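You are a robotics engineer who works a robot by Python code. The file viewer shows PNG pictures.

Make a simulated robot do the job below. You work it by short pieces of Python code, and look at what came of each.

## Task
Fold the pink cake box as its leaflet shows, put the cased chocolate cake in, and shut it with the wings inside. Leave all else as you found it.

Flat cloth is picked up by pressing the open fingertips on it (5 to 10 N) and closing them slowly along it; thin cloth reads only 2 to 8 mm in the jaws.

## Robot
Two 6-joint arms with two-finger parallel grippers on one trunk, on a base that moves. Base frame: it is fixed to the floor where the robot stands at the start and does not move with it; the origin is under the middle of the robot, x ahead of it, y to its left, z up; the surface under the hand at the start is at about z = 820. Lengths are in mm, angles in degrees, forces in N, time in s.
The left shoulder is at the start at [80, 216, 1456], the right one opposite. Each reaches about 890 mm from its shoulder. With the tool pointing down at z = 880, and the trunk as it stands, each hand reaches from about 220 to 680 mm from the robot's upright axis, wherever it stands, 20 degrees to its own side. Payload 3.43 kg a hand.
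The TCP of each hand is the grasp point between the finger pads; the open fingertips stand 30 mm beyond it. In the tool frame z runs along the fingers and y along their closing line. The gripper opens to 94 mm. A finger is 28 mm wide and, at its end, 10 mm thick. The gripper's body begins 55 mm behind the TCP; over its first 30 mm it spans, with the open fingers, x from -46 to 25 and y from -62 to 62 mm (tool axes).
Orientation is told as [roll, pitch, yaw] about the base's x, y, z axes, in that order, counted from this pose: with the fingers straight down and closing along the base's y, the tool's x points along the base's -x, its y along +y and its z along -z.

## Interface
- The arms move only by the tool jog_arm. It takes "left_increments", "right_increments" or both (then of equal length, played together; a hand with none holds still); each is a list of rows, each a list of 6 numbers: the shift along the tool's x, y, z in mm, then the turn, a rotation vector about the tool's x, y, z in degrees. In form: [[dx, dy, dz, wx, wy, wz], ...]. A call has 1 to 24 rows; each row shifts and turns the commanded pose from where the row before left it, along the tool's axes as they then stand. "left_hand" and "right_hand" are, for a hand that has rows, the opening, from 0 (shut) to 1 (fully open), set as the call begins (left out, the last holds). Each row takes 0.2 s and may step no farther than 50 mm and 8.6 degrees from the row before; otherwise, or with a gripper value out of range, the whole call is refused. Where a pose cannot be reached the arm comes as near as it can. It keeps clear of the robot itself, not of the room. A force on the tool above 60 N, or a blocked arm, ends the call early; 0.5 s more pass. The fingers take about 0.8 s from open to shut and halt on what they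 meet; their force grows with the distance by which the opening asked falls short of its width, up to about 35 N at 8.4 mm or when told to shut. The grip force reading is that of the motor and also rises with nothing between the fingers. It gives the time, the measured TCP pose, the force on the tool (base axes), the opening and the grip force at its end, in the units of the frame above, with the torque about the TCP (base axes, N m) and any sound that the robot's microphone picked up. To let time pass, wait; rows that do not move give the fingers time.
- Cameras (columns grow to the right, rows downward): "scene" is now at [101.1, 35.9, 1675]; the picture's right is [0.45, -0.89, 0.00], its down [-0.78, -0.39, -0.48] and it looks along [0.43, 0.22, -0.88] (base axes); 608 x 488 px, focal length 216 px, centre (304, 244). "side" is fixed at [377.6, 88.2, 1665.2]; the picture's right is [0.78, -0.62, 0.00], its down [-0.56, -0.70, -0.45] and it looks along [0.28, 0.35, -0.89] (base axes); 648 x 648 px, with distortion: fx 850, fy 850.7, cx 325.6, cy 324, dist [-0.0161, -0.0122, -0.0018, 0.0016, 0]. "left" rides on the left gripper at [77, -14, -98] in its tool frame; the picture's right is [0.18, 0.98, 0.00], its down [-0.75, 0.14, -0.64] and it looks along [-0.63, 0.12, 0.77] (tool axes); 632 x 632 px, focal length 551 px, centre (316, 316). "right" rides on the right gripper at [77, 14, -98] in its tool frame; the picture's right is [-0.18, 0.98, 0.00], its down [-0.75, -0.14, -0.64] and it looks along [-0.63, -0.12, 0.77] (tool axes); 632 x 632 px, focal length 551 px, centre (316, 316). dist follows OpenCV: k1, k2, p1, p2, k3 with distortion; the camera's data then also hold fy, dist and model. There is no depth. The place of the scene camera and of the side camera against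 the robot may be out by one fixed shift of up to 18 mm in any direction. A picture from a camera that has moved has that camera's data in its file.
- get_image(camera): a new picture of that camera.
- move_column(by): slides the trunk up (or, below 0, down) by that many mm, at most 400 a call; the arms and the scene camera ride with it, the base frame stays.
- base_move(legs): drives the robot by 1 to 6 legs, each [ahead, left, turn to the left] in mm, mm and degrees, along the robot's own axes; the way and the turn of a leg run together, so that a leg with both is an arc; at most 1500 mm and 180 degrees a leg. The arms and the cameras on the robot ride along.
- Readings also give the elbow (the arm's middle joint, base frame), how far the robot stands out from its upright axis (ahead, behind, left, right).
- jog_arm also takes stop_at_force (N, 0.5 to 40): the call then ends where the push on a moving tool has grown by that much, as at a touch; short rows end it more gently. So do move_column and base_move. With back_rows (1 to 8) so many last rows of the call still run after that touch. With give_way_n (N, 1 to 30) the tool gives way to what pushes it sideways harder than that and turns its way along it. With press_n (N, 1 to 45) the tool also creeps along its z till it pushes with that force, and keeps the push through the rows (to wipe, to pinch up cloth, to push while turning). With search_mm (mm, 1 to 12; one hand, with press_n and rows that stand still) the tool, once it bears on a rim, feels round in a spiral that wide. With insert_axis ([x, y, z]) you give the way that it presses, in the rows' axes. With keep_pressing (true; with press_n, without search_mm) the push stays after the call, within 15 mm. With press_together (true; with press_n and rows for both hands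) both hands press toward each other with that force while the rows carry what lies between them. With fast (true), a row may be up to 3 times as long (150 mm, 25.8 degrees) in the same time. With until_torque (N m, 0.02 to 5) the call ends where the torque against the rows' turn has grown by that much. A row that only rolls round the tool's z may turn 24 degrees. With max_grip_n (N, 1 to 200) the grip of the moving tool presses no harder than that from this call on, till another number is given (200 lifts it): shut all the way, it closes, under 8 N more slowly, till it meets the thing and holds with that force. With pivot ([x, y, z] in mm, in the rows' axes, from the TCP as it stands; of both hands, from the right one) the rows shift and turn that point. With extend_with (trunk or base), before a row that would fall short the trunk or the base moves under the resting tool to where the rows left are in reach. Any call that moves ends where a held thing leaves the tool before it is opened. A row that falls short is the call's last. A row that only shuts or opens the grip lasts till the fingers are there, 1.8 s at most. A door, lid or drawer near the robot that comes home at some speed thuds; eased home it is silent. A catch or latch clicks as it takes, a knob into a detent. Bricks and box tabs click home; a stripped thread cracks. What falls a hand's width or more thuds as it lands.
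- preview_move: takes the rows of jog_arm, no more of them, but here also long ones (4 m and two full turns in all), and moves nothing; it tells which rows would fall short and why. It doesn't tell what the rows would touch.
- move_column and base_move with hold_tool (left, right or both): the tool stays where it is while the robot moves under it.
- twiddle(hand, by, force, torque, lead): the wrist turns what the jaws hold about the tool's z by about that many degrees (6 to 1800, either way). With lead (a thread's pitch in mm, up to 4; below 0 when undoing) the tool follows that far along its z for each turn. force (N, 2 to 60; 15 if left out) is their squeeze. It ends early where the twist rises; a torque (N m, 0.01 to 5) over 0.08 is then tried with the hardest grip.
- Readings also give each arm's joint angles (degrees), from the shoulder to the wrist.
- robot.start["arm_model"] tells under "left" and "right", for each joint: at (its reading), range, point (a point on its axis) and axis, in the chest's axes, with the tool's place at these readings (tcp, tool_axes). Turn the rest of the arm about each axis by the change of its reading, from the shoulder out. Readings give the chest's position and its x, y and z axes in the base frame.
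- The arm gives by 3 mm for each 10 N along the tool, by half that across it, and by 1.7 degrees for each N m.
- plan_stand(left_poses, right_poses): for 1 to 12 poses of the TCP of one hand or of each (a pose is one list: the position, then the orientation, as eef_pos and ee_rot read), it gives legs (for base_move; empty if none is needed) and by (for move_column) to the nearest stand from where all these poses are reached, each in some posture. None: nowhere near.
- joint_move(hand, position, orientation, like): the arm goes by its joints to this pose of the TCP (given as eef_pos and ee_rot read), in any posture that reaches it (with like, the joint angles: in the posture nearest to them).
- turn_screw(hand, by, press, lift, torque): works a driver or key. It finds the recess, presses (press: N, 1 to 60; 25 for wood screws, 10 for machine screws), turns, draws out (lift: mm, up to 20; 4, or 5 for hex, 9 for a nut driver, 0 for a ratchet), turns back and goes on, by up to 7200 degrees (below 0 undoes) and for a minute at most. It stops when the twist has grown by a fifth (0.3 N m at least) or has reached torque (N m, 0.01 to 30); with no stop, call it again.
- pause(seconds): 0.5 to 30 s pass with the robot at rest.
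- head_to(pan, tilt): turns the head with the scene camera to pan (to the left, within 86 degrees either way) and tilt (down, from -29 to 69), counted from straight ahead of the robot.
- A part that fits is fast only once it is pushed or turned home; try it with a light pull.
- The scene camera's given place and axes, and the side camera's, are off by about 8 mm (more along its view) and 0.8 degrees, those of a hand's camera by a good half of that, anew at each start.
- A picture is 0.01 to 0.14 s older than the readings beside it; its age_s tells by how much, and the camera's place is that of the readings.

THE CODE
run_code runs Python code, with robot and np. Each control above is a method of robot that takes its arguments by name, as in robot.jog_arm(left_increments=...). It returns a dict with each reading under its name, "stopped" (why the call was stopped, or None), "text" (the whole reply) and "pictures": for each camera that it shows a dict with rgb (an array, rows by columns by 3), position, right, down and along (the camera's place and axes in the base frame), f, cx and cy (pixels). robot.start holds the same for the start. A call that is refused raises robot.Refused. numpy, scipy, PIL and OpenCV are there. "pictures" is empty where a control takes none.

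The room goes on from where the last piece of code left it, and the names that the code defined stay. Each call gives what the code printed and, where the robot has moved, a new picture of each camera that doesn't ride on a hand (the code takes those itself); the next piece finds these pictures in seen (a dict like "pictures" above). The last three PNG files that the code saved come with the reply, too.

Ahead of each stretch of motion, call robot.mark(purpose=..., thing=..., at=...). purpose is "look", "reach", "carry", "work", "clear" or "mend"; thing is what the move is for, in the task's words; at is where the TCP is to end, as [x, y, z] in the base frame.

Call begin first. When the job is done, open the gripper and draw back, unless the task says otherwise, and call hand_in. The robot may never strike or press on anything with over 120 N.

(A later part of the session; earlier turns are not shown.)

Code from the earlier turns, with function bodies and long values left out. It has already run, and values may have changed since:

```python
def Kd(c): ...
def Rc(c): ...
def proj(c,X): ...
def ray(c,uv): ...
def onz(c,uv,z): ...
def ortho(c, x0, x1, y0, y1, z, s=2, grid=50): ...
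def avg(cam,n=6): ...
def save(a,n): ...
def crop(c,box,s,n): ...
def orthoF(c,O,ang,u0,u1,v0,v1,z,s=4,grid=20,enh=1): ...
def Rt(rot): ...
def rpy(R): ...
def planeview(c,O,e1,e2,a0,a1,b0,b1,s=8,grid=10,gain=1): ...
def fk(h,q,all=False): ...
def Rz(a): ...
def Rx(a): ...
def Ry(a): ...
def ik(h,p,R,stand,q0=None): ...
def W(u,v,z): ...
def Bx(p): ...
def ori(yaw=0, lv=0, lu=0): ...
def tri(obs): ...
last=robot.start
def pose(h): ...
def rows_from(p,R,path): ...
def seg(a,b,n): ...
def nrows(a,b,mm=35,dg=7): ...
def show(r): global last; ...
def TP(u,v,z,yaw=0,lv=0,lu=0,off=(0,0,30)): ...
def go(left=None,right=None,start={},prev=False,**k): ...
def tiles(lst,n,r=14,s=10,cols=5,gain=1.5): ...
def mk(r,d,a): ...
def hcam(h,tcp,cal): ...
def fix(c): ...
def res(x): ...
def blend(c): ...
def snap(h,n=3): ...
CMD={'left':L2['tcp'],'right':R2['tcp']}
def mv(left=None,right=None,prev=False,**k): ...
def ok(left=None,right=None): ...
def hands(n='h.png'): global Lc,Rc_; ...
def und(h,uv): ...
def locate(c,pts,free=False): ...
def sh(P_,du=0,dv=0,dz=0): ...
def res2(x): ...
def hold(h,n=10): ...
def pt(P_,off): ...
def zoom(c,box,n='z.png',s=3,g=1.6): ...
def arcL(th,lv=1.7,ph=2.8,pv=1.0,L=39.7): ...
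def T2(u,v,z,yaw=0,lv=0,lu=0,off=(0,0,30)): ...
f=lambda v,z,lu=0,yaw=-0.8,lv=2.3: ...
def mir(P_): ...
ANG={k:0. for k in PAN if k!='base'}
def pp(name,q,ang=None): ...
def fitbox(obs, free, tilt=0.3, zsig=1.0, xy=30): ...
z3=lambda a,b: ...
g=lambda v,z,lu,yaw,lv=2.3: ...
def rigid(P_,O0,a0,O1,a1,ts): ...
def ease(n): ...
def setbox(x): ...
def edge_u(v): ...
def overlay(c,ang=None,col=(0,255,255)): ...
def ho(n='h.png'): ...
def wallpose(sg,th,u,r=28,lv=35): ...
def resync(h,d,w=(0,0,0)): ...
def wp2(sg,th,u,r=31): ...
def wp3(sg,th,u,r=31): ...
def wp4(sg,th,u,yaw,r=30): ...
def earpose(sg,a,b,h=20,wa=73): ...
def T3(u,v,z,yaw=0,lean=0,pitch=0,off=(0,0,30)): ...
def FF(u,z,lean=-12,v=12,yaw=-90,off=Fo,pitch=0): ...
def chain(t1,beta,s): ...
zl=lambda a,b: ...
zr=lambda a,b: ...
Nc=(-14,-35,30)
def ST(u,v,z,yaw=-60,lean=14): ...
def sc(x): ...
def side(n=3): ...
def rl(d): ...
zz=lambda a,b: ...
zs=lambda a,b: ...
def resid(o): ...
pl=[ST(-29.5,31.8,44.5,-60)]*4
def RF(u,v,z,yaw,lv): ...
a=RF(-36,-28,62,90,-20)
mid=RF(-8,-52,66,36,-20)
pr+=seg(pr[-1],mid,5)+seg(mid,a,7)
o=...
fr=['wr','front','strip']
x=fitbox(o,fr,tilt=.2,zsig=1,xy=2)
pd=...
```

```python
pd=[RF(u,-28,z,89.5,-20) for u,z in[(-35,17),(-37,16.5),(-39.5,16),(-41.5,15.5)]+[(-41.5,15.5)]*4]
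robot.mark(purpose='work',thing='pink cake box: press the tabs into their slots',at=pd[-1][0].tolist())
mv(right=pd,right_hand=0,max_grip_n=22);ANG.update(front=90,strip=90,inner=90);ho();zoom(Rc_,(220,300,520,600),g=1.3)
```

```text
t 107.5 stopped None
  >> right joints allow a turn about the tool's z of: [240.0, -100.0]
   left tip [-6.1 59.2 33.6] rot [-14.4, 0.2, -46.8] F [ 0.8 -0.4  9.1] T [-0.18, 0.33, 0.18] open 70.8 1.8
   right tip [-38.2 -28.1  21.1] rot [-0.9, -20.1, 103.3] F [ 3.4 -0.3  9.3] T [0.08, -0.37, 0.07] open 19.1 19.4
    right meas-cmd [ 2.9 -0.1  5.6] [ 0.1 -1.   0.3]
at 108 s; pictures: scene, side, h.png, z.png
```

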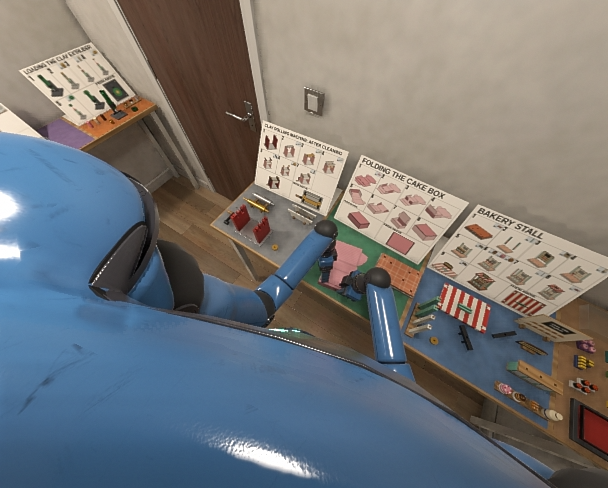

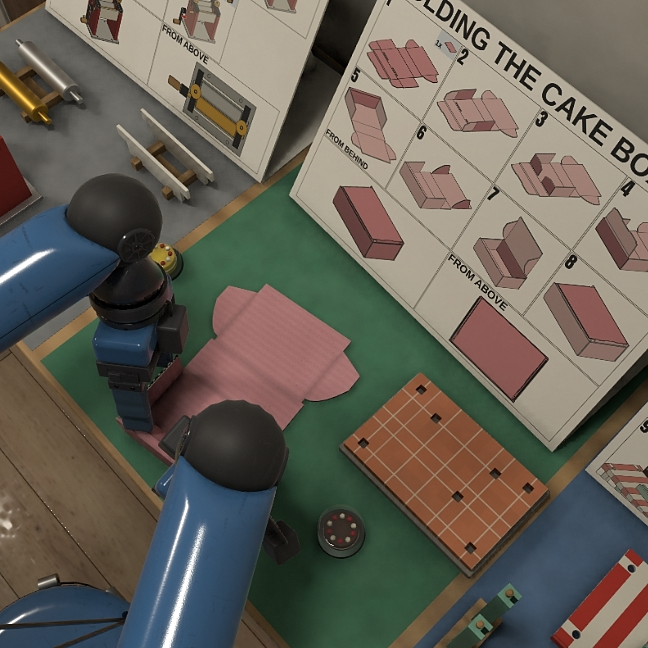

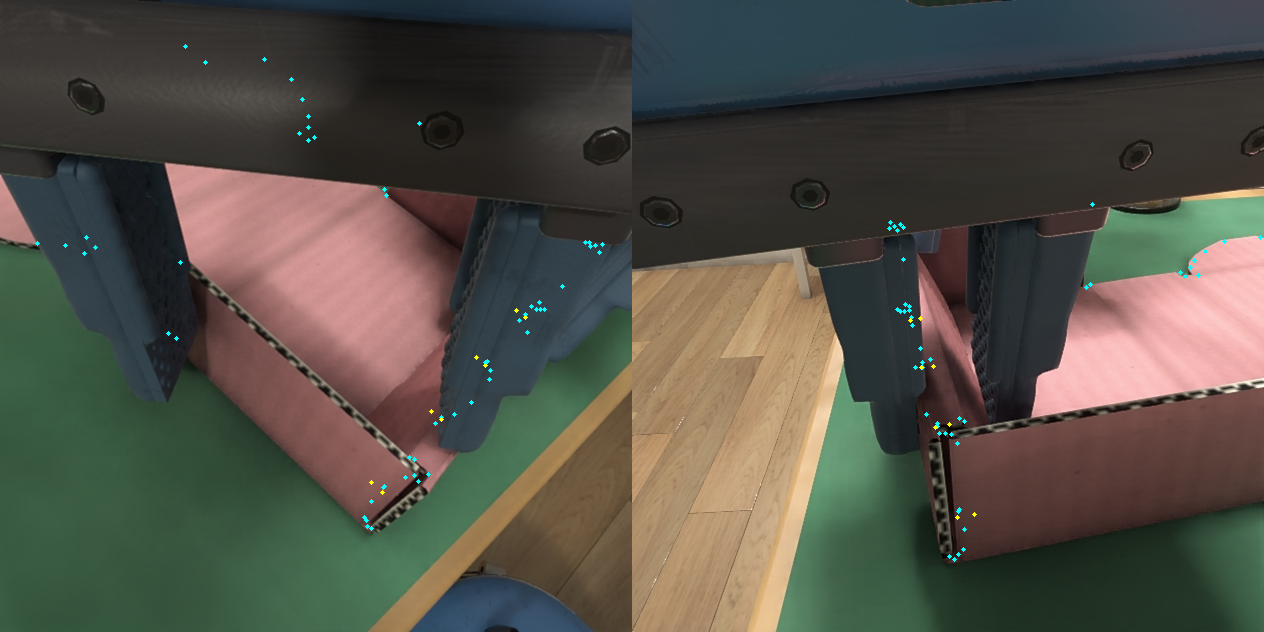

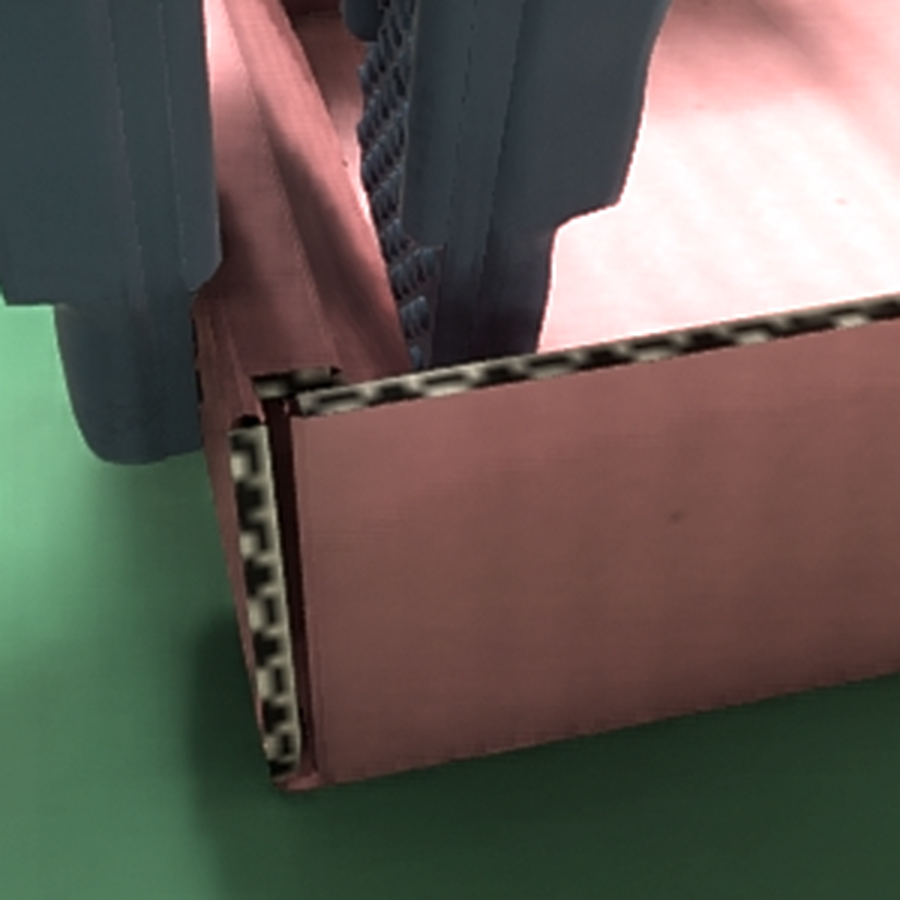

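```python
CMD['left']=sh(pose('left'),0,0,-2.7)
pl=[sh(CMD['left'],dz=d) for d in(3,6,8.5,8.5,8.5,8.5,8.5)]
pr=[TP(u,-28,z,90,-20,lu) for u,z,lu in[(-41.5,17,-1),(-41.5,18.5,-2),(-41.5,19.5,-3)]+[(-42,19.5,-3)]*4]
mv(pl,pr);ho();zoom(Rc_,(220,300,520,600),g=1.3)
```

```text
t 109.0 stopped None
  >> left joints allow a turn about the tool's z of: [120.0, -210.0]
  >> right joints allow a turn about the tool's z of: [240.0, -100.0]
   left tip [-8.1 60.9 37.2] rot [-14.0, 0.2, -46.9] F [-0.   0.3 -1.2] T [0.02, 0.05, 0.02] open 70.0 0.5
   right tip [-39.8 -28.9  20. ] rot [-3.4, -19.9, 104.4] F [0.7 0.8 3.2] T [0.03, -0.18, -0.01] open 14.8 19.0
    left meas-cmd [-2.2  1.5 -2.2] [ 0.2 -0.3 -0.1]
    right meas-cmd [ 2.1 -0.8  0.5] [-0.1 -0.2  0.1]
at 109 s; pictures: scene, side, h.png, z.png
```

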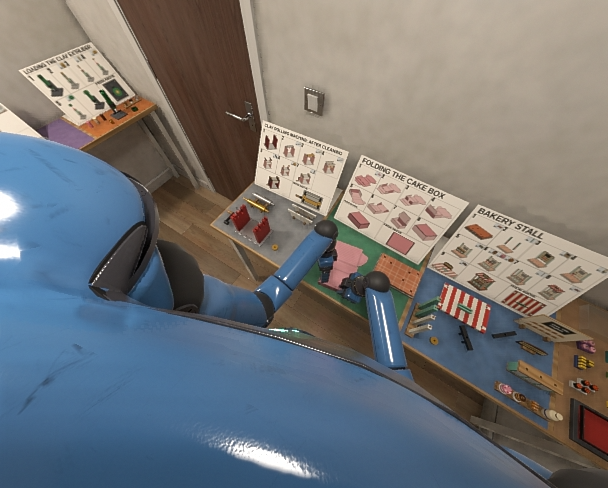

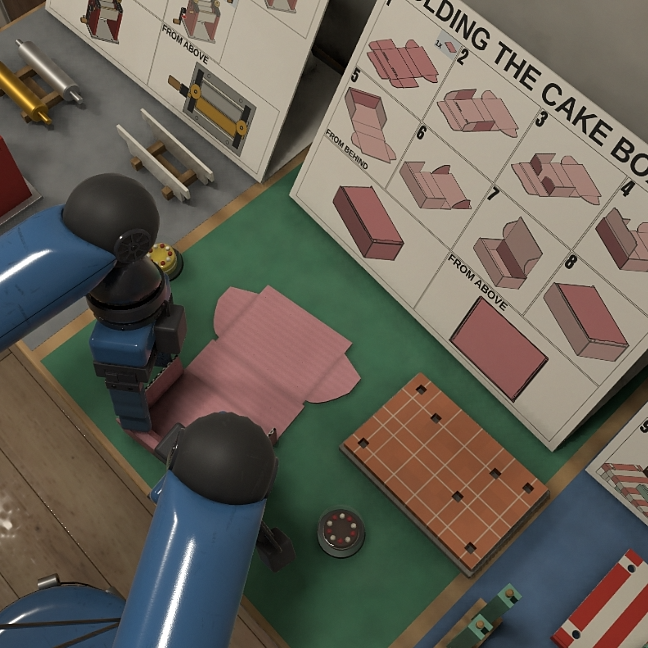

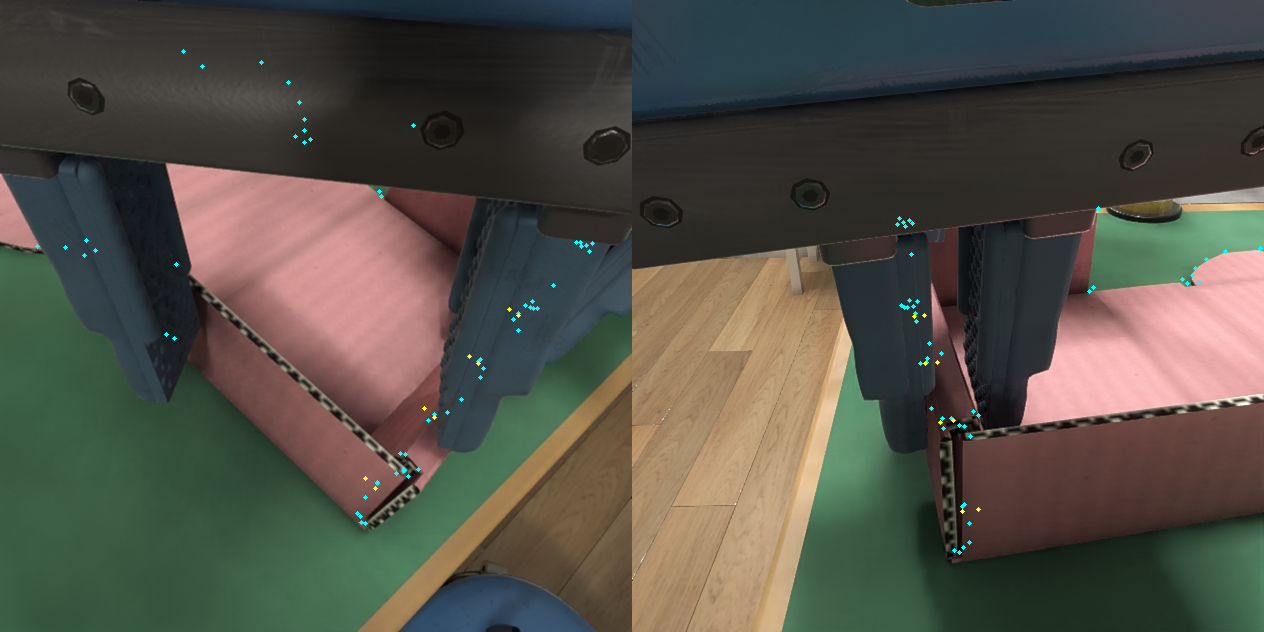

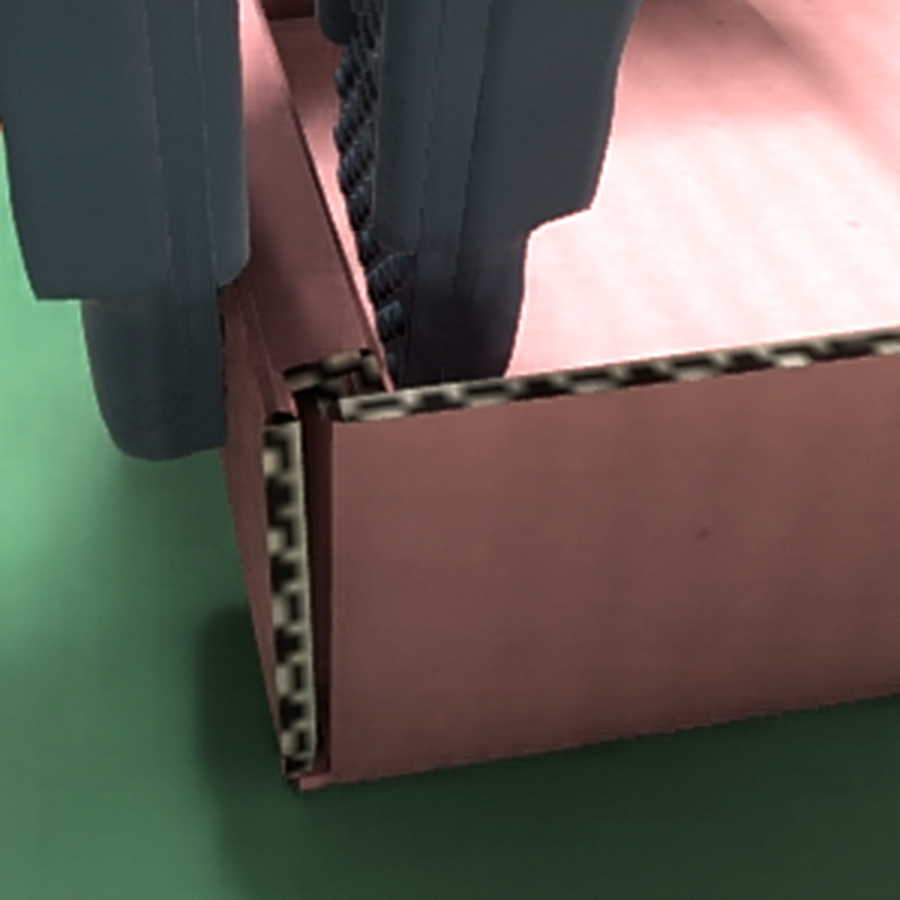

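```python
resync('left',(-2,1.2,-2))
pr=[TP(u,-28,z,90.5,-20,lu) for u,z,lu in[(-42,20,-4),(-42,20.5,-5)]+[(-42,20.5,-5)]*4]
mv(right=pr,right_hand=0,max_grip_n=200);ho();zoom(Rc_,(220,300,520,600),g=1.3)
```

```text
t 110.3 stopped None
  >> right joints allow a turn about the tool's z of: [240.0, -100.0]
   left tip [-7.8 60.8 37.1] rot [-14.0, 0.1, -46.9] F [-0.5  0.  -0.3] T [0.05, 0.01, -0.01] open 70.0 0.1
   right tip [-42.  -30.8  20.3] rot [-5.3, -19.9, 105.5] F [ 0.6  0.7 -0.1] T [-0.03, 0.03, -0.04] open 11.0 32.1
    right meas-cmd [ 0.1 -2.8 -0.2] [0.  0.2 0.1]
at 110 s; pictures: scene, side, h.png, z.png
```

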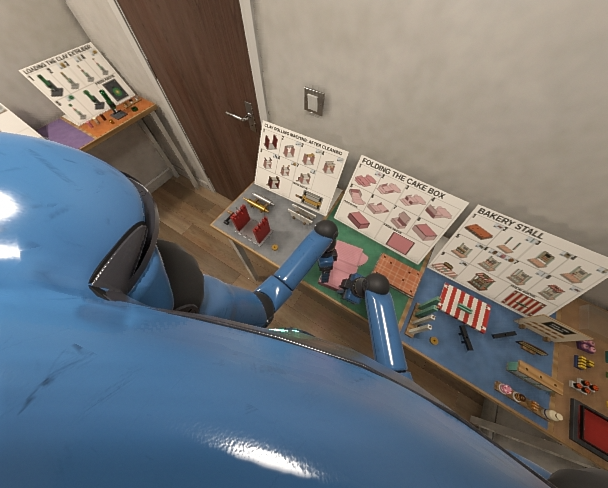

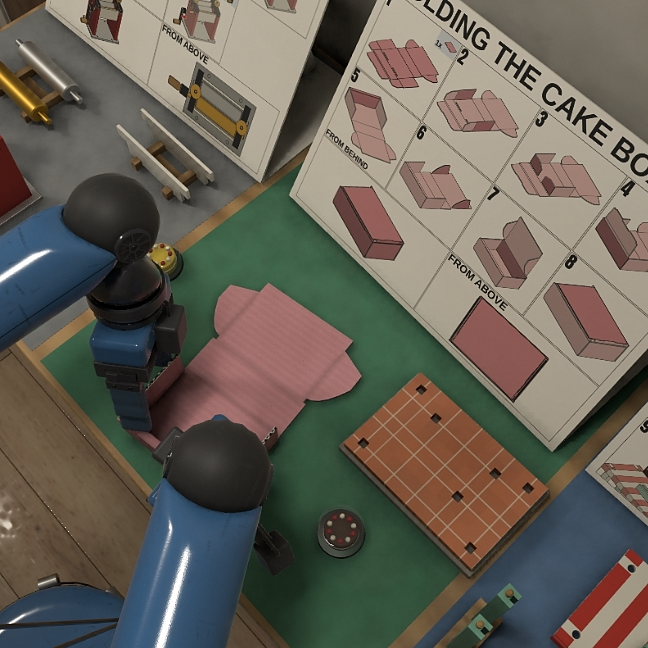

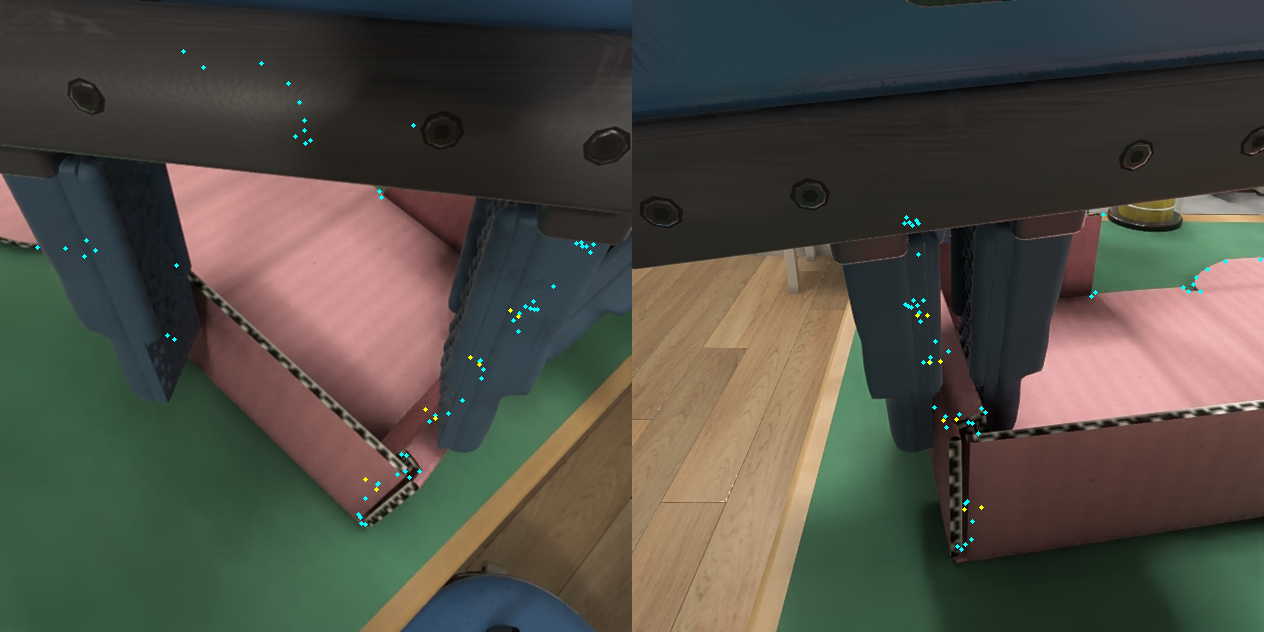

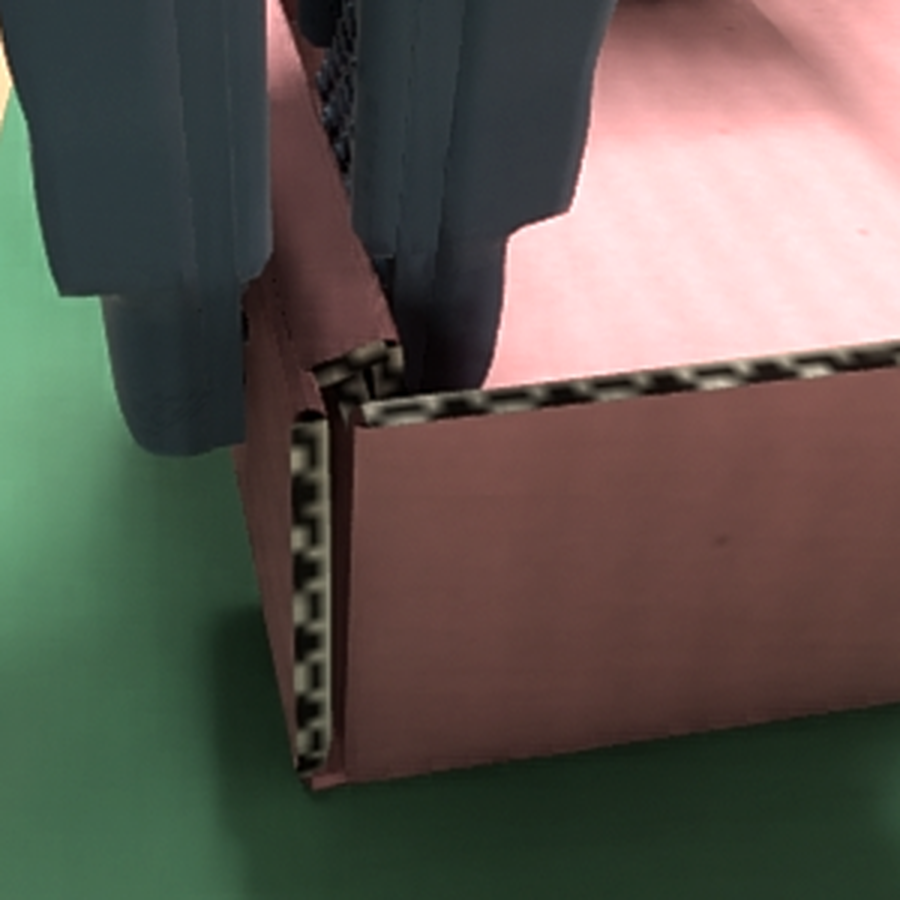

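```python
pr=[TP(u,-28,z,90,-20,lu) for u,z,lu in[(-42,20.5,-3.5),(-42,20.5,-2),(-42,20.5,-.5),(-42,20.3,1)]+[(-42,20.3,1)]*3]
mv(right=pr);ho();zoom(Rc_,(220,300,520,600),g=1.3)
```

```text
t 111.8 stopped None
  >> right joints allow a turn about the tool's z of: [240.0, -100.0]
   left tip [-8. 61. 37.] rot [-14.0, 0.2, -46.9] F [0.1 0.9 0. ] T [0.02, 0.02, 0.05] open 70.0 0.0
   right tip [-39.7 -28.5  22.3] rot [0.3, -19.9, 103.2] F [ 0.6 -1.3  2.7] T [0.01, -0.26, -0.06] open 9.7 28.8
    right meas-cmd [ 2.  -0.5  2. ] [-0.1 -0.7  0.2]
at 112 s; pictures: scene, side, h.png, z.png
```

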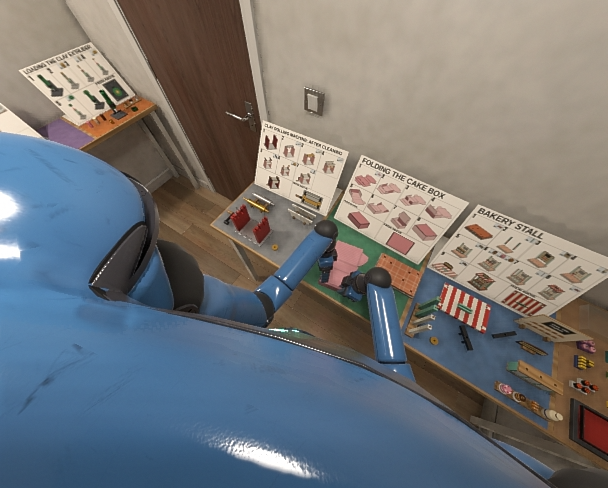

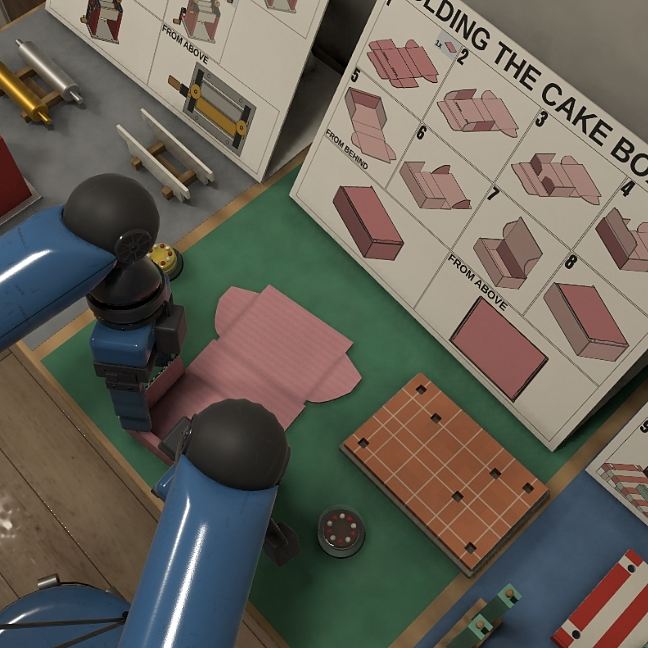

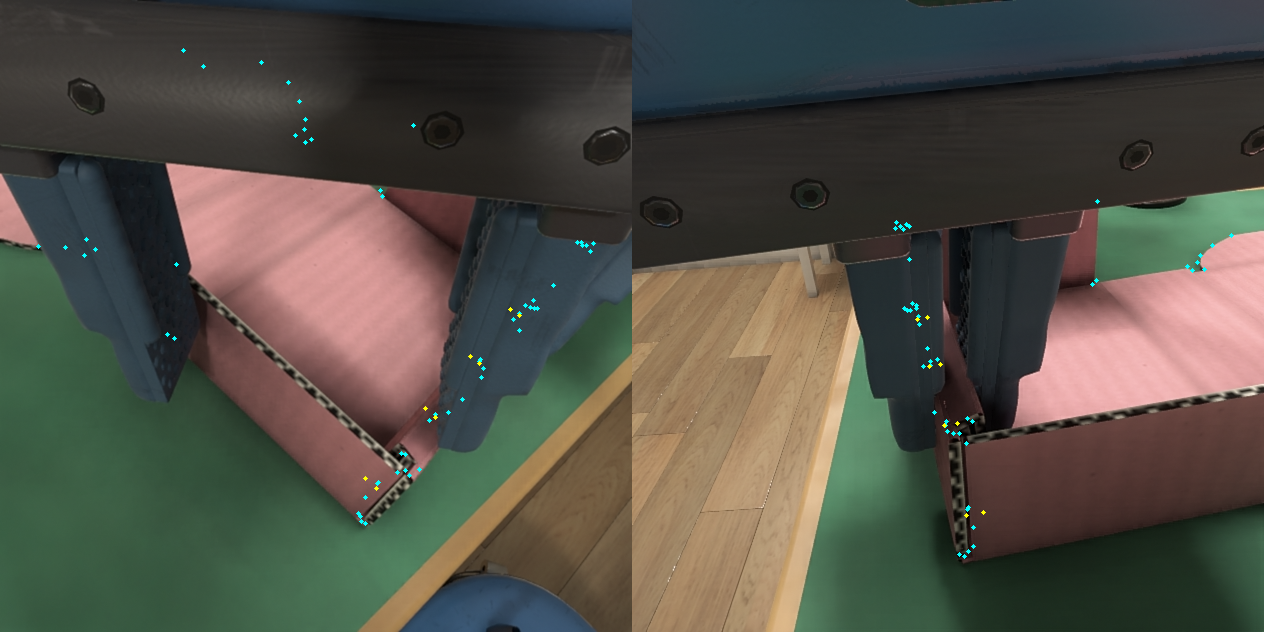

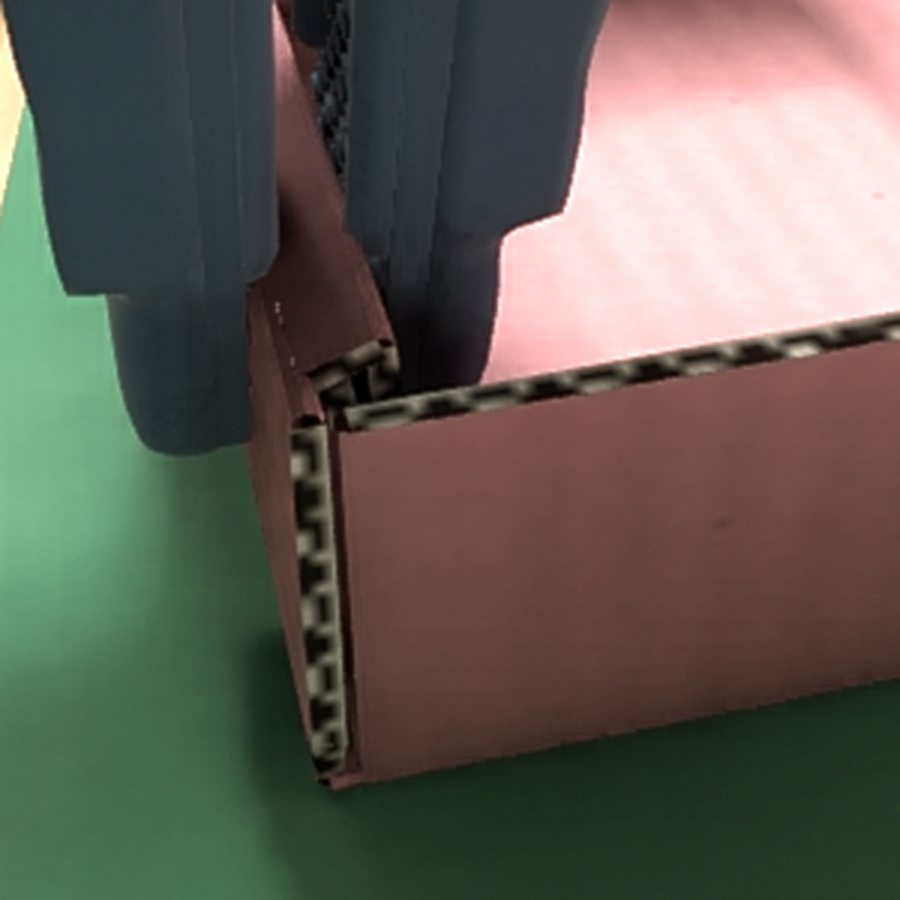

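```python
Lc=snap('left',8);Rc_=snap('right',8)
zoom(Lc,(330,370,480,540),'z.png',6,1.5);zoom(Rc_,(280,330,400,580),'z2.png',5,2.2)
Sd=side(6);crop(Sd,(100,340,220,470),7,'s.png');print(last['text'])
```

```text
clock: 111.8
left_eef_pos: [450.0, 461.6, 886.5]
left_ee_rot: [-14.0, 0.2, -46.9]
left_force: [-0.1, 0.9, 0.0]
left_mean force: [-0.24, 0.48, 0.05]
left_torque: [0.02, 0.02, 0.05]
left_opening: 70.0
left_grip_force: 0.0
left_joint angles: [-11.8, 4.3, 0.0, 90.3, 10.0, -104.5, -43.7]
left_elbow: [170.2, 500.0, 1099.2]
right_eef_pos: [436.6, 352.5, 870.9]
right_ee_rot: [0.3, -19.9, 103.2]
right_force: [0.9, -1.1, 2.7]
right_mean force: [0.71, -0.31, 3.34]
right_torque: [0.01, -0.26, -0.06]
right_opening: 9.7
right_grip_force: 28.8
right_joint angles: [-26.6, -2.4, 0.0, 93.9, 18.4, -83.9, -67.1]
right_elbow: [198.1, 94.5, 1096.1]
right joints allow a turn about the tool's z of: [240.0, -100.0]
trunk travel left (down, up): [-787.0, 53.0]
robot x, y, heading: [64.9, 274.8, 10.1]
stands out: [508.0, 405.0, 370.0, 367.0]
chest position: [63.8, 276.9, 1455.6]
chest axes: [[0.984, 0.1784, 0.0], [-0.1784, 0.984, -0.0001], [0.0, 0.0001, 1.0]]
head pan, tilt: [26.8, 61.1]
at 112 s; pictures: z.png, z2.png, s.png
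```

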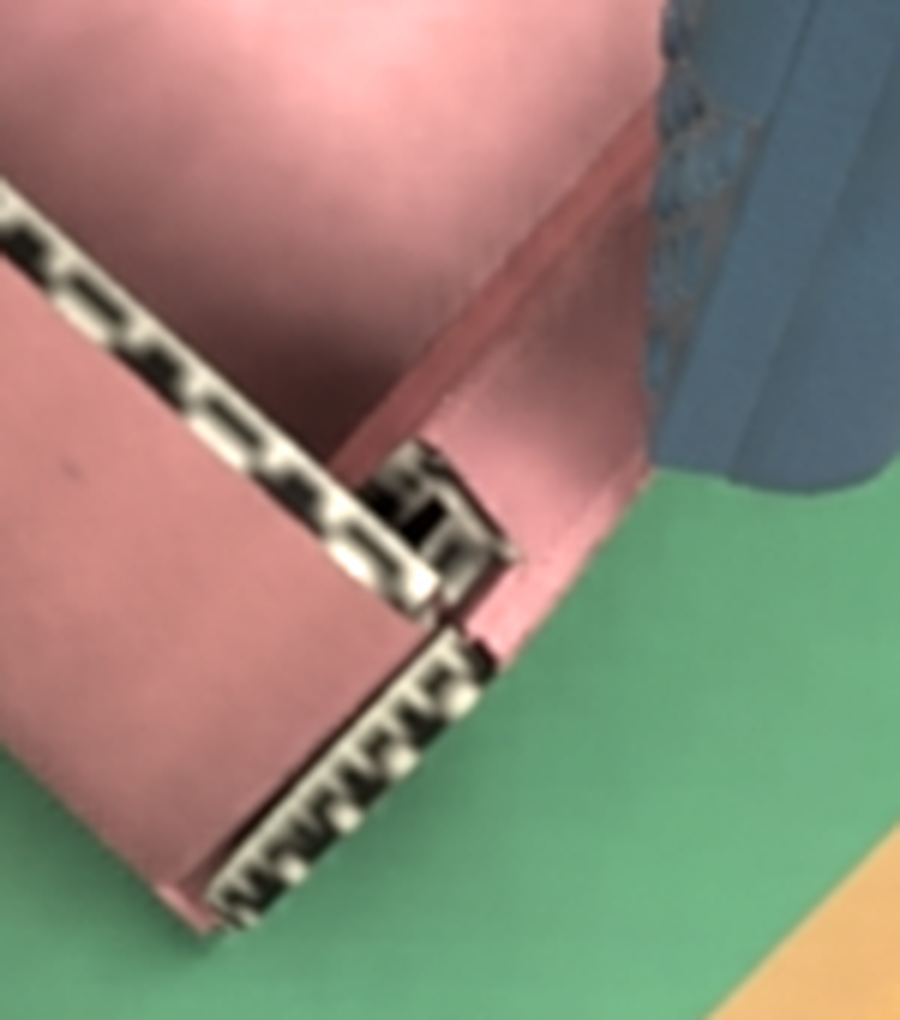

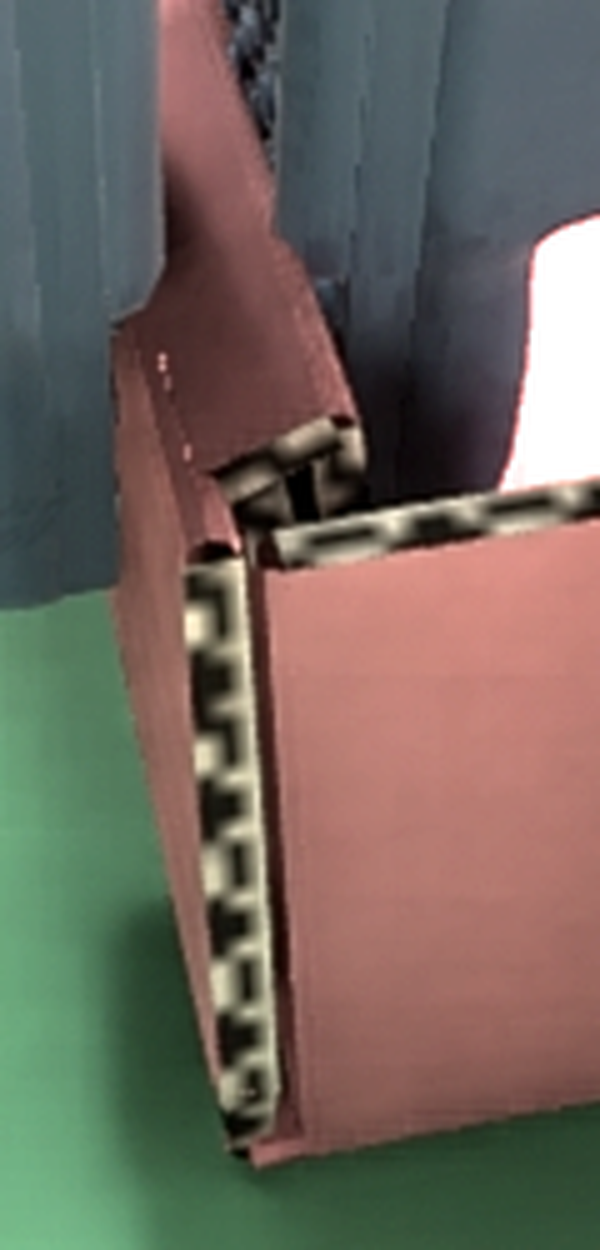

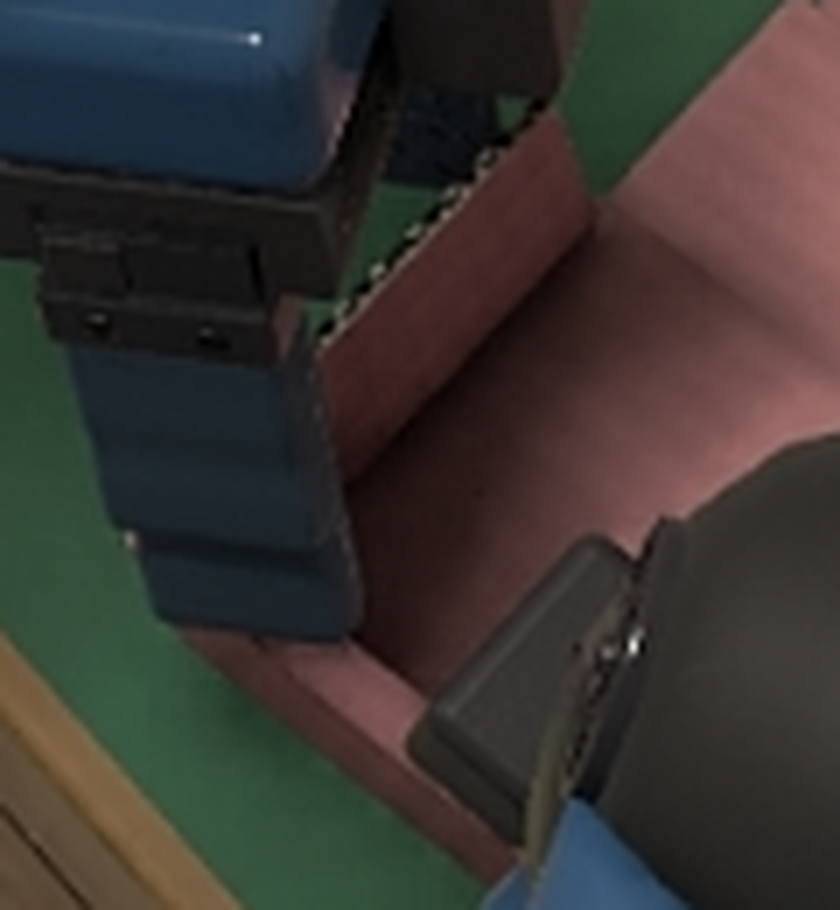

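```python
z6=lambda a,b:und('left',(330+(a+.5)/6-.5,370+(b+.5)/6-.5))
for dz in(0,-2.5):
  for nm,uv,z in[('foot',(330,465),2.1),('foot',(655,95),2.1),('outer bottom',(245,928),1),('wall corner',(160,888),1),('outer top',(495,680),42),('H3 top',(395,455),44),('H3 top',(650,165),44)]:
    print(nm,Bx(onz(fix(Lc),z6(*uv),820.4+z+dz)).round(1))
print(pt(Lc['tcp'],Nc),pt(Lc['tcp'],(14,-35,30)),pt(CMD['left'],Nc))
```

```text
foot [-34.8  39.9   2.1]
foot [-35.    4.6   2.1]
outer bottom [-46.6  63.    1. ]
wall corner [-42.1  64.6   1. ]
outer top [-45.7  66.2  42. ]
H3 top [-37.   62.6  44. ]
H3 top [-37.2  42.1  44. ]
foot [-34.7  38.4  -0.4]
foot [-34.9   2.6  -0.4]
outer bottom [-46.7  61.8  -1.5]
wall corner [-42.2  63.5  -1.5]
outer top [-45.9  64.7  39.5]
H3 top [-37.   61.   41.5]
H3 top [-37.2  40.1  41.5]
[-30.2489969   31.3846844   45.05714322] [-44.25632341  55.62896527  45.15537309] [-30.40543546  31.29826658  46.0979061 ]
at 112 s; pictures: none, as the robot has not moved
```

```python
pr=[TP(-41.5,-28,20.5,90,-20,0),TP(-41.5,-28,20.5,90,-19,-.3),TP(-41.5,-27,21,90,-15,-.5),TP(-41.5,-26,21.3,90,-12,-.5)]
if ok(right=pr):
    mv(right=pr,right_hand=14/94)
    mv(right=[pr[-1]]*3,right_hand=0);ho();zoom(Rc_,(280,330,400,580),'z2.png',4,2.2);zoom(Lc,(330,370,480,540),'z.png',6,1.5)
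```

```text
PREVIEW every row is in reach
t 113.1 stopped None
  >> right joints allow a turn about the tool's z of: [230.0, -110.0]
   left tip [-7.7 61.1 37.3] rot [-13.9, 0.2, -46.9] F [0.3 2.  1.3] T [0.05, 0.04, 0.0] open 70.2 1.1
   right tip [-40.2 -27.   22.5] rot [-0.8, -12.0, 103.5] F [-0.7 -0.7 -1.6] T [-0.06, -0.06, -0.04] open 14.1 2.2
    right meas-cmd [ 1.2 -1.   1.2] [ 0.  -0.3  0.2]
t 114.6 stopped None
  >> right joints allow a turn about the tool's z of: [230.0, -110.0]
   left tip [-6.7 60.3 36.1] rot [-14.0, 0.1, -46.9] F [0.3 0.1 0.9] T [0.04, 0.01, 0.01] open 70.2 0.0
   right tip [-40.1 -27.1  22.5] rot [-0.5, -11.8, 103.2] F [-0.6 -0.8 -1.1] T [-0.12, 0.03, 0.02] open 8.4 35.1
    right meas-cmd [ 1.4 -1.   1.3] [-0.2  0.  -0. ]
at 115 s; pictures: scene, side, h.png, z2.png, z.png
```

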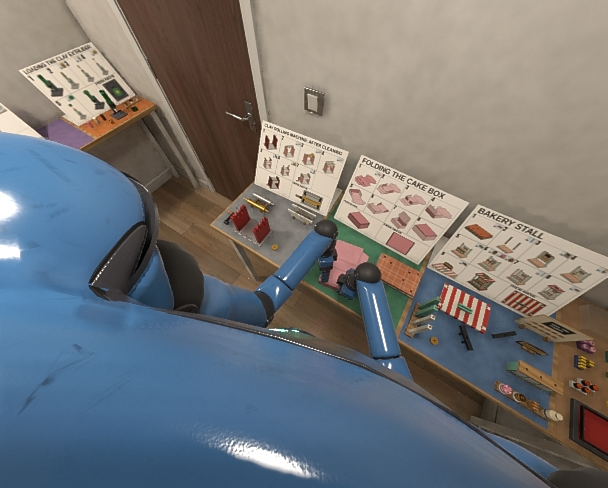

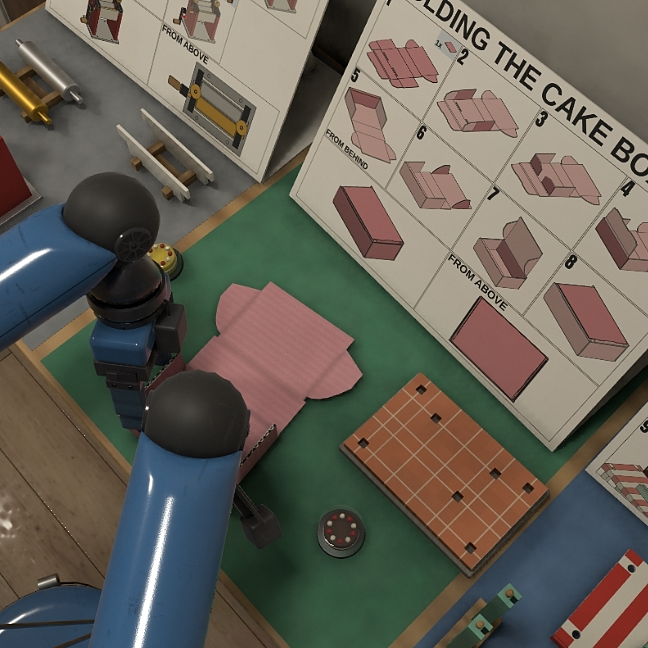

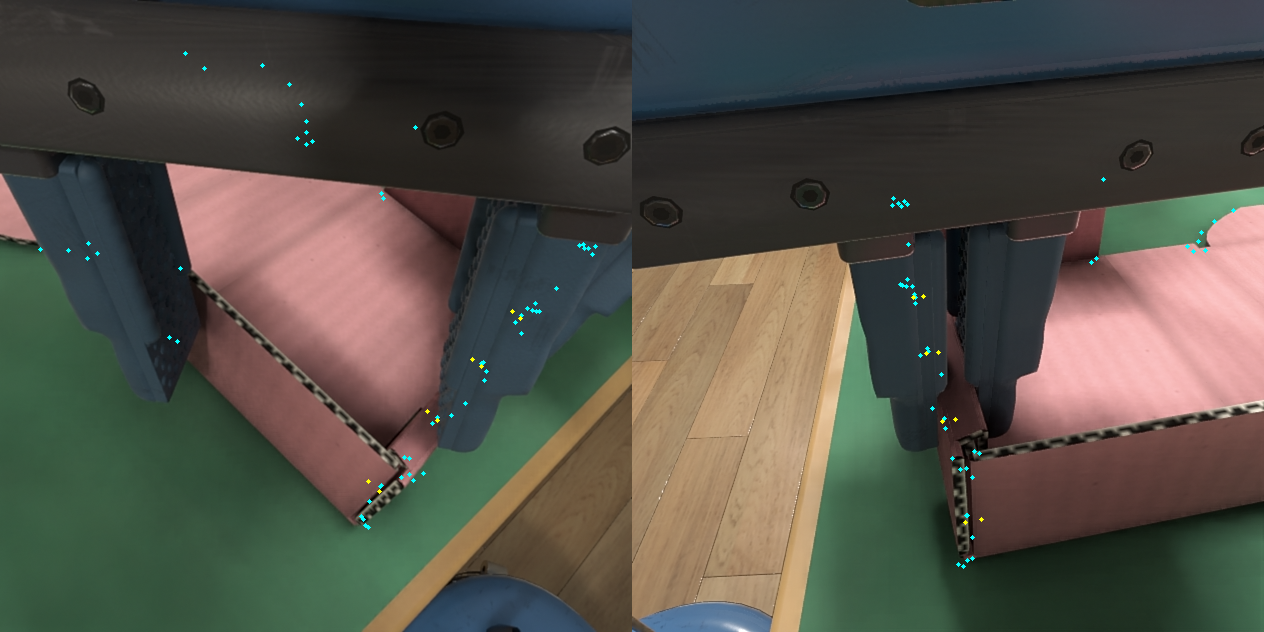

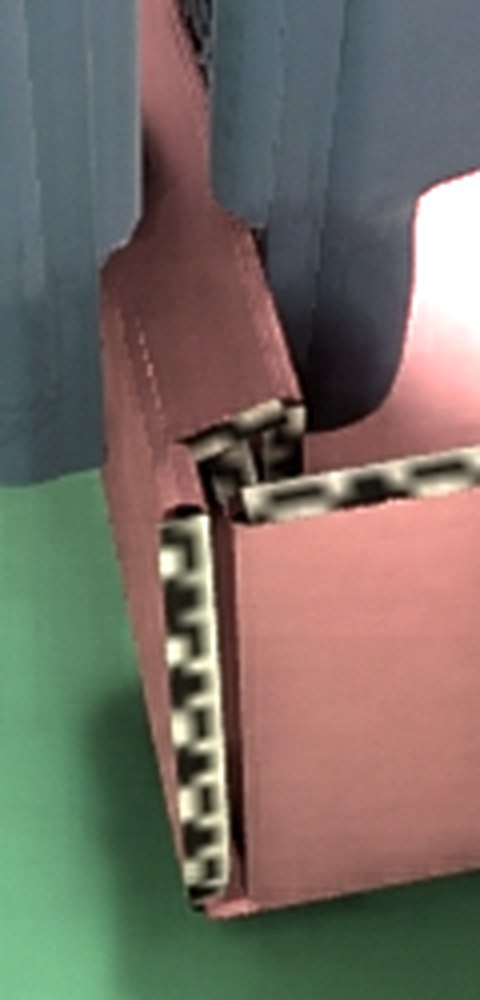

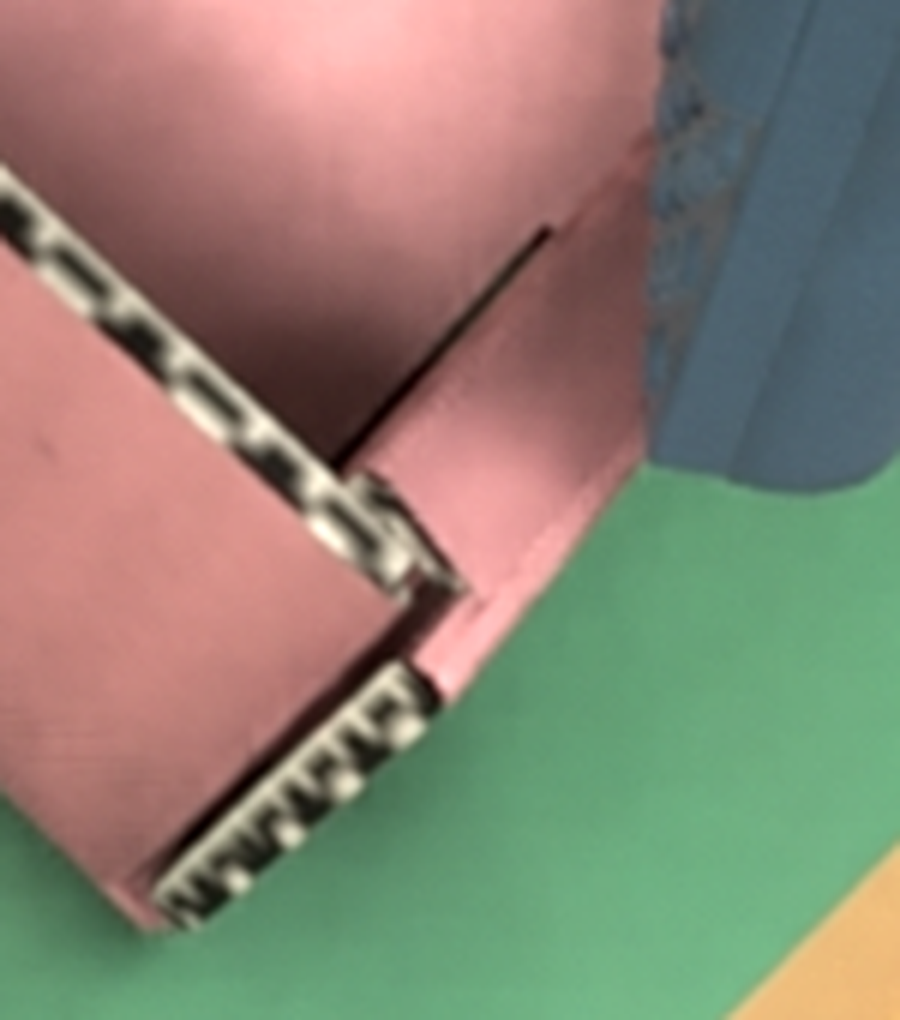

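```python
robot.mark(purpose='work',thing='pink cake box: press the tabs into their slots',at=sh(CMD['left'],0,1.5,-4)[0].tolist())
a=sh(CMD['left'],1,1.8,0)
mv([a,a],[sh(CMD['right'],dz=-.8)]*2,right_hand=0,max_grip_n=6)
CL=CMD['left']
r=mv(left=[sh(a,dz=-1.5)]+[sh(a,dz=-3)]*6,press_n=16,insert_axis=(a[1].T@[0,0,-1.]).tolist(),max_grip_n=200)
ho();zoom(Rc_,(280,330,400,580),'z2.png',4,2.2);zoom(Lc,(330,370,480,540),'z.png',6,1.5)
```

```text
t 116.5 stopped None
  >> left joints allow a turn about the tool's z of: [120.0, -210.0]
  >> right joints allow a turn about the tool's z of: [230.0, -110.0]
   left tip [-7.4 60.9 37.6] rot [-14.0, 0.1, -46.9] F [-0.2 -0.7  0.2] T [0.02, -0.01, -0.01] open 70.2 0.0
   right tip [-39.2 -27.1  20.3] rot [-0.4, -12.0, 103.7] F [ 0.2 -1.   0.8] T [0.04, 0.03, 0.01] open 9.1 7.8
    left meas-cmd [-0.5 -1.4  0.2] [ 0.1 -0.4 -0.1]
    right meas-cmd [ 2.4 -1.1 -0.2] [-0.   0.1  0.5]
t 118.0 stopped None
  >> left joints allow a turn about the tool's z of: [120.0, -210.0]
   left tip [-8.2 60.8 34.4] rot [-15.1, 0.2, -47.2] F [-1.7  2.5 15.7] T [-0.36, 0.57, -0.12] open 70.4 2.0
   right tip [-41.2 -27.7  20.3] rot [-0.6, -12.0, 103.5] F [ 1.8 -1.8 -3.3] T [0.04, -0.01, -0.06] open 9.1 7.2
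    left meas-cmd [-0.8 -1.3 -0.1] [-0.3  0.6 -0.4]
at 118 s; pictures: scene, side, h.png, z2.png, z.png
```

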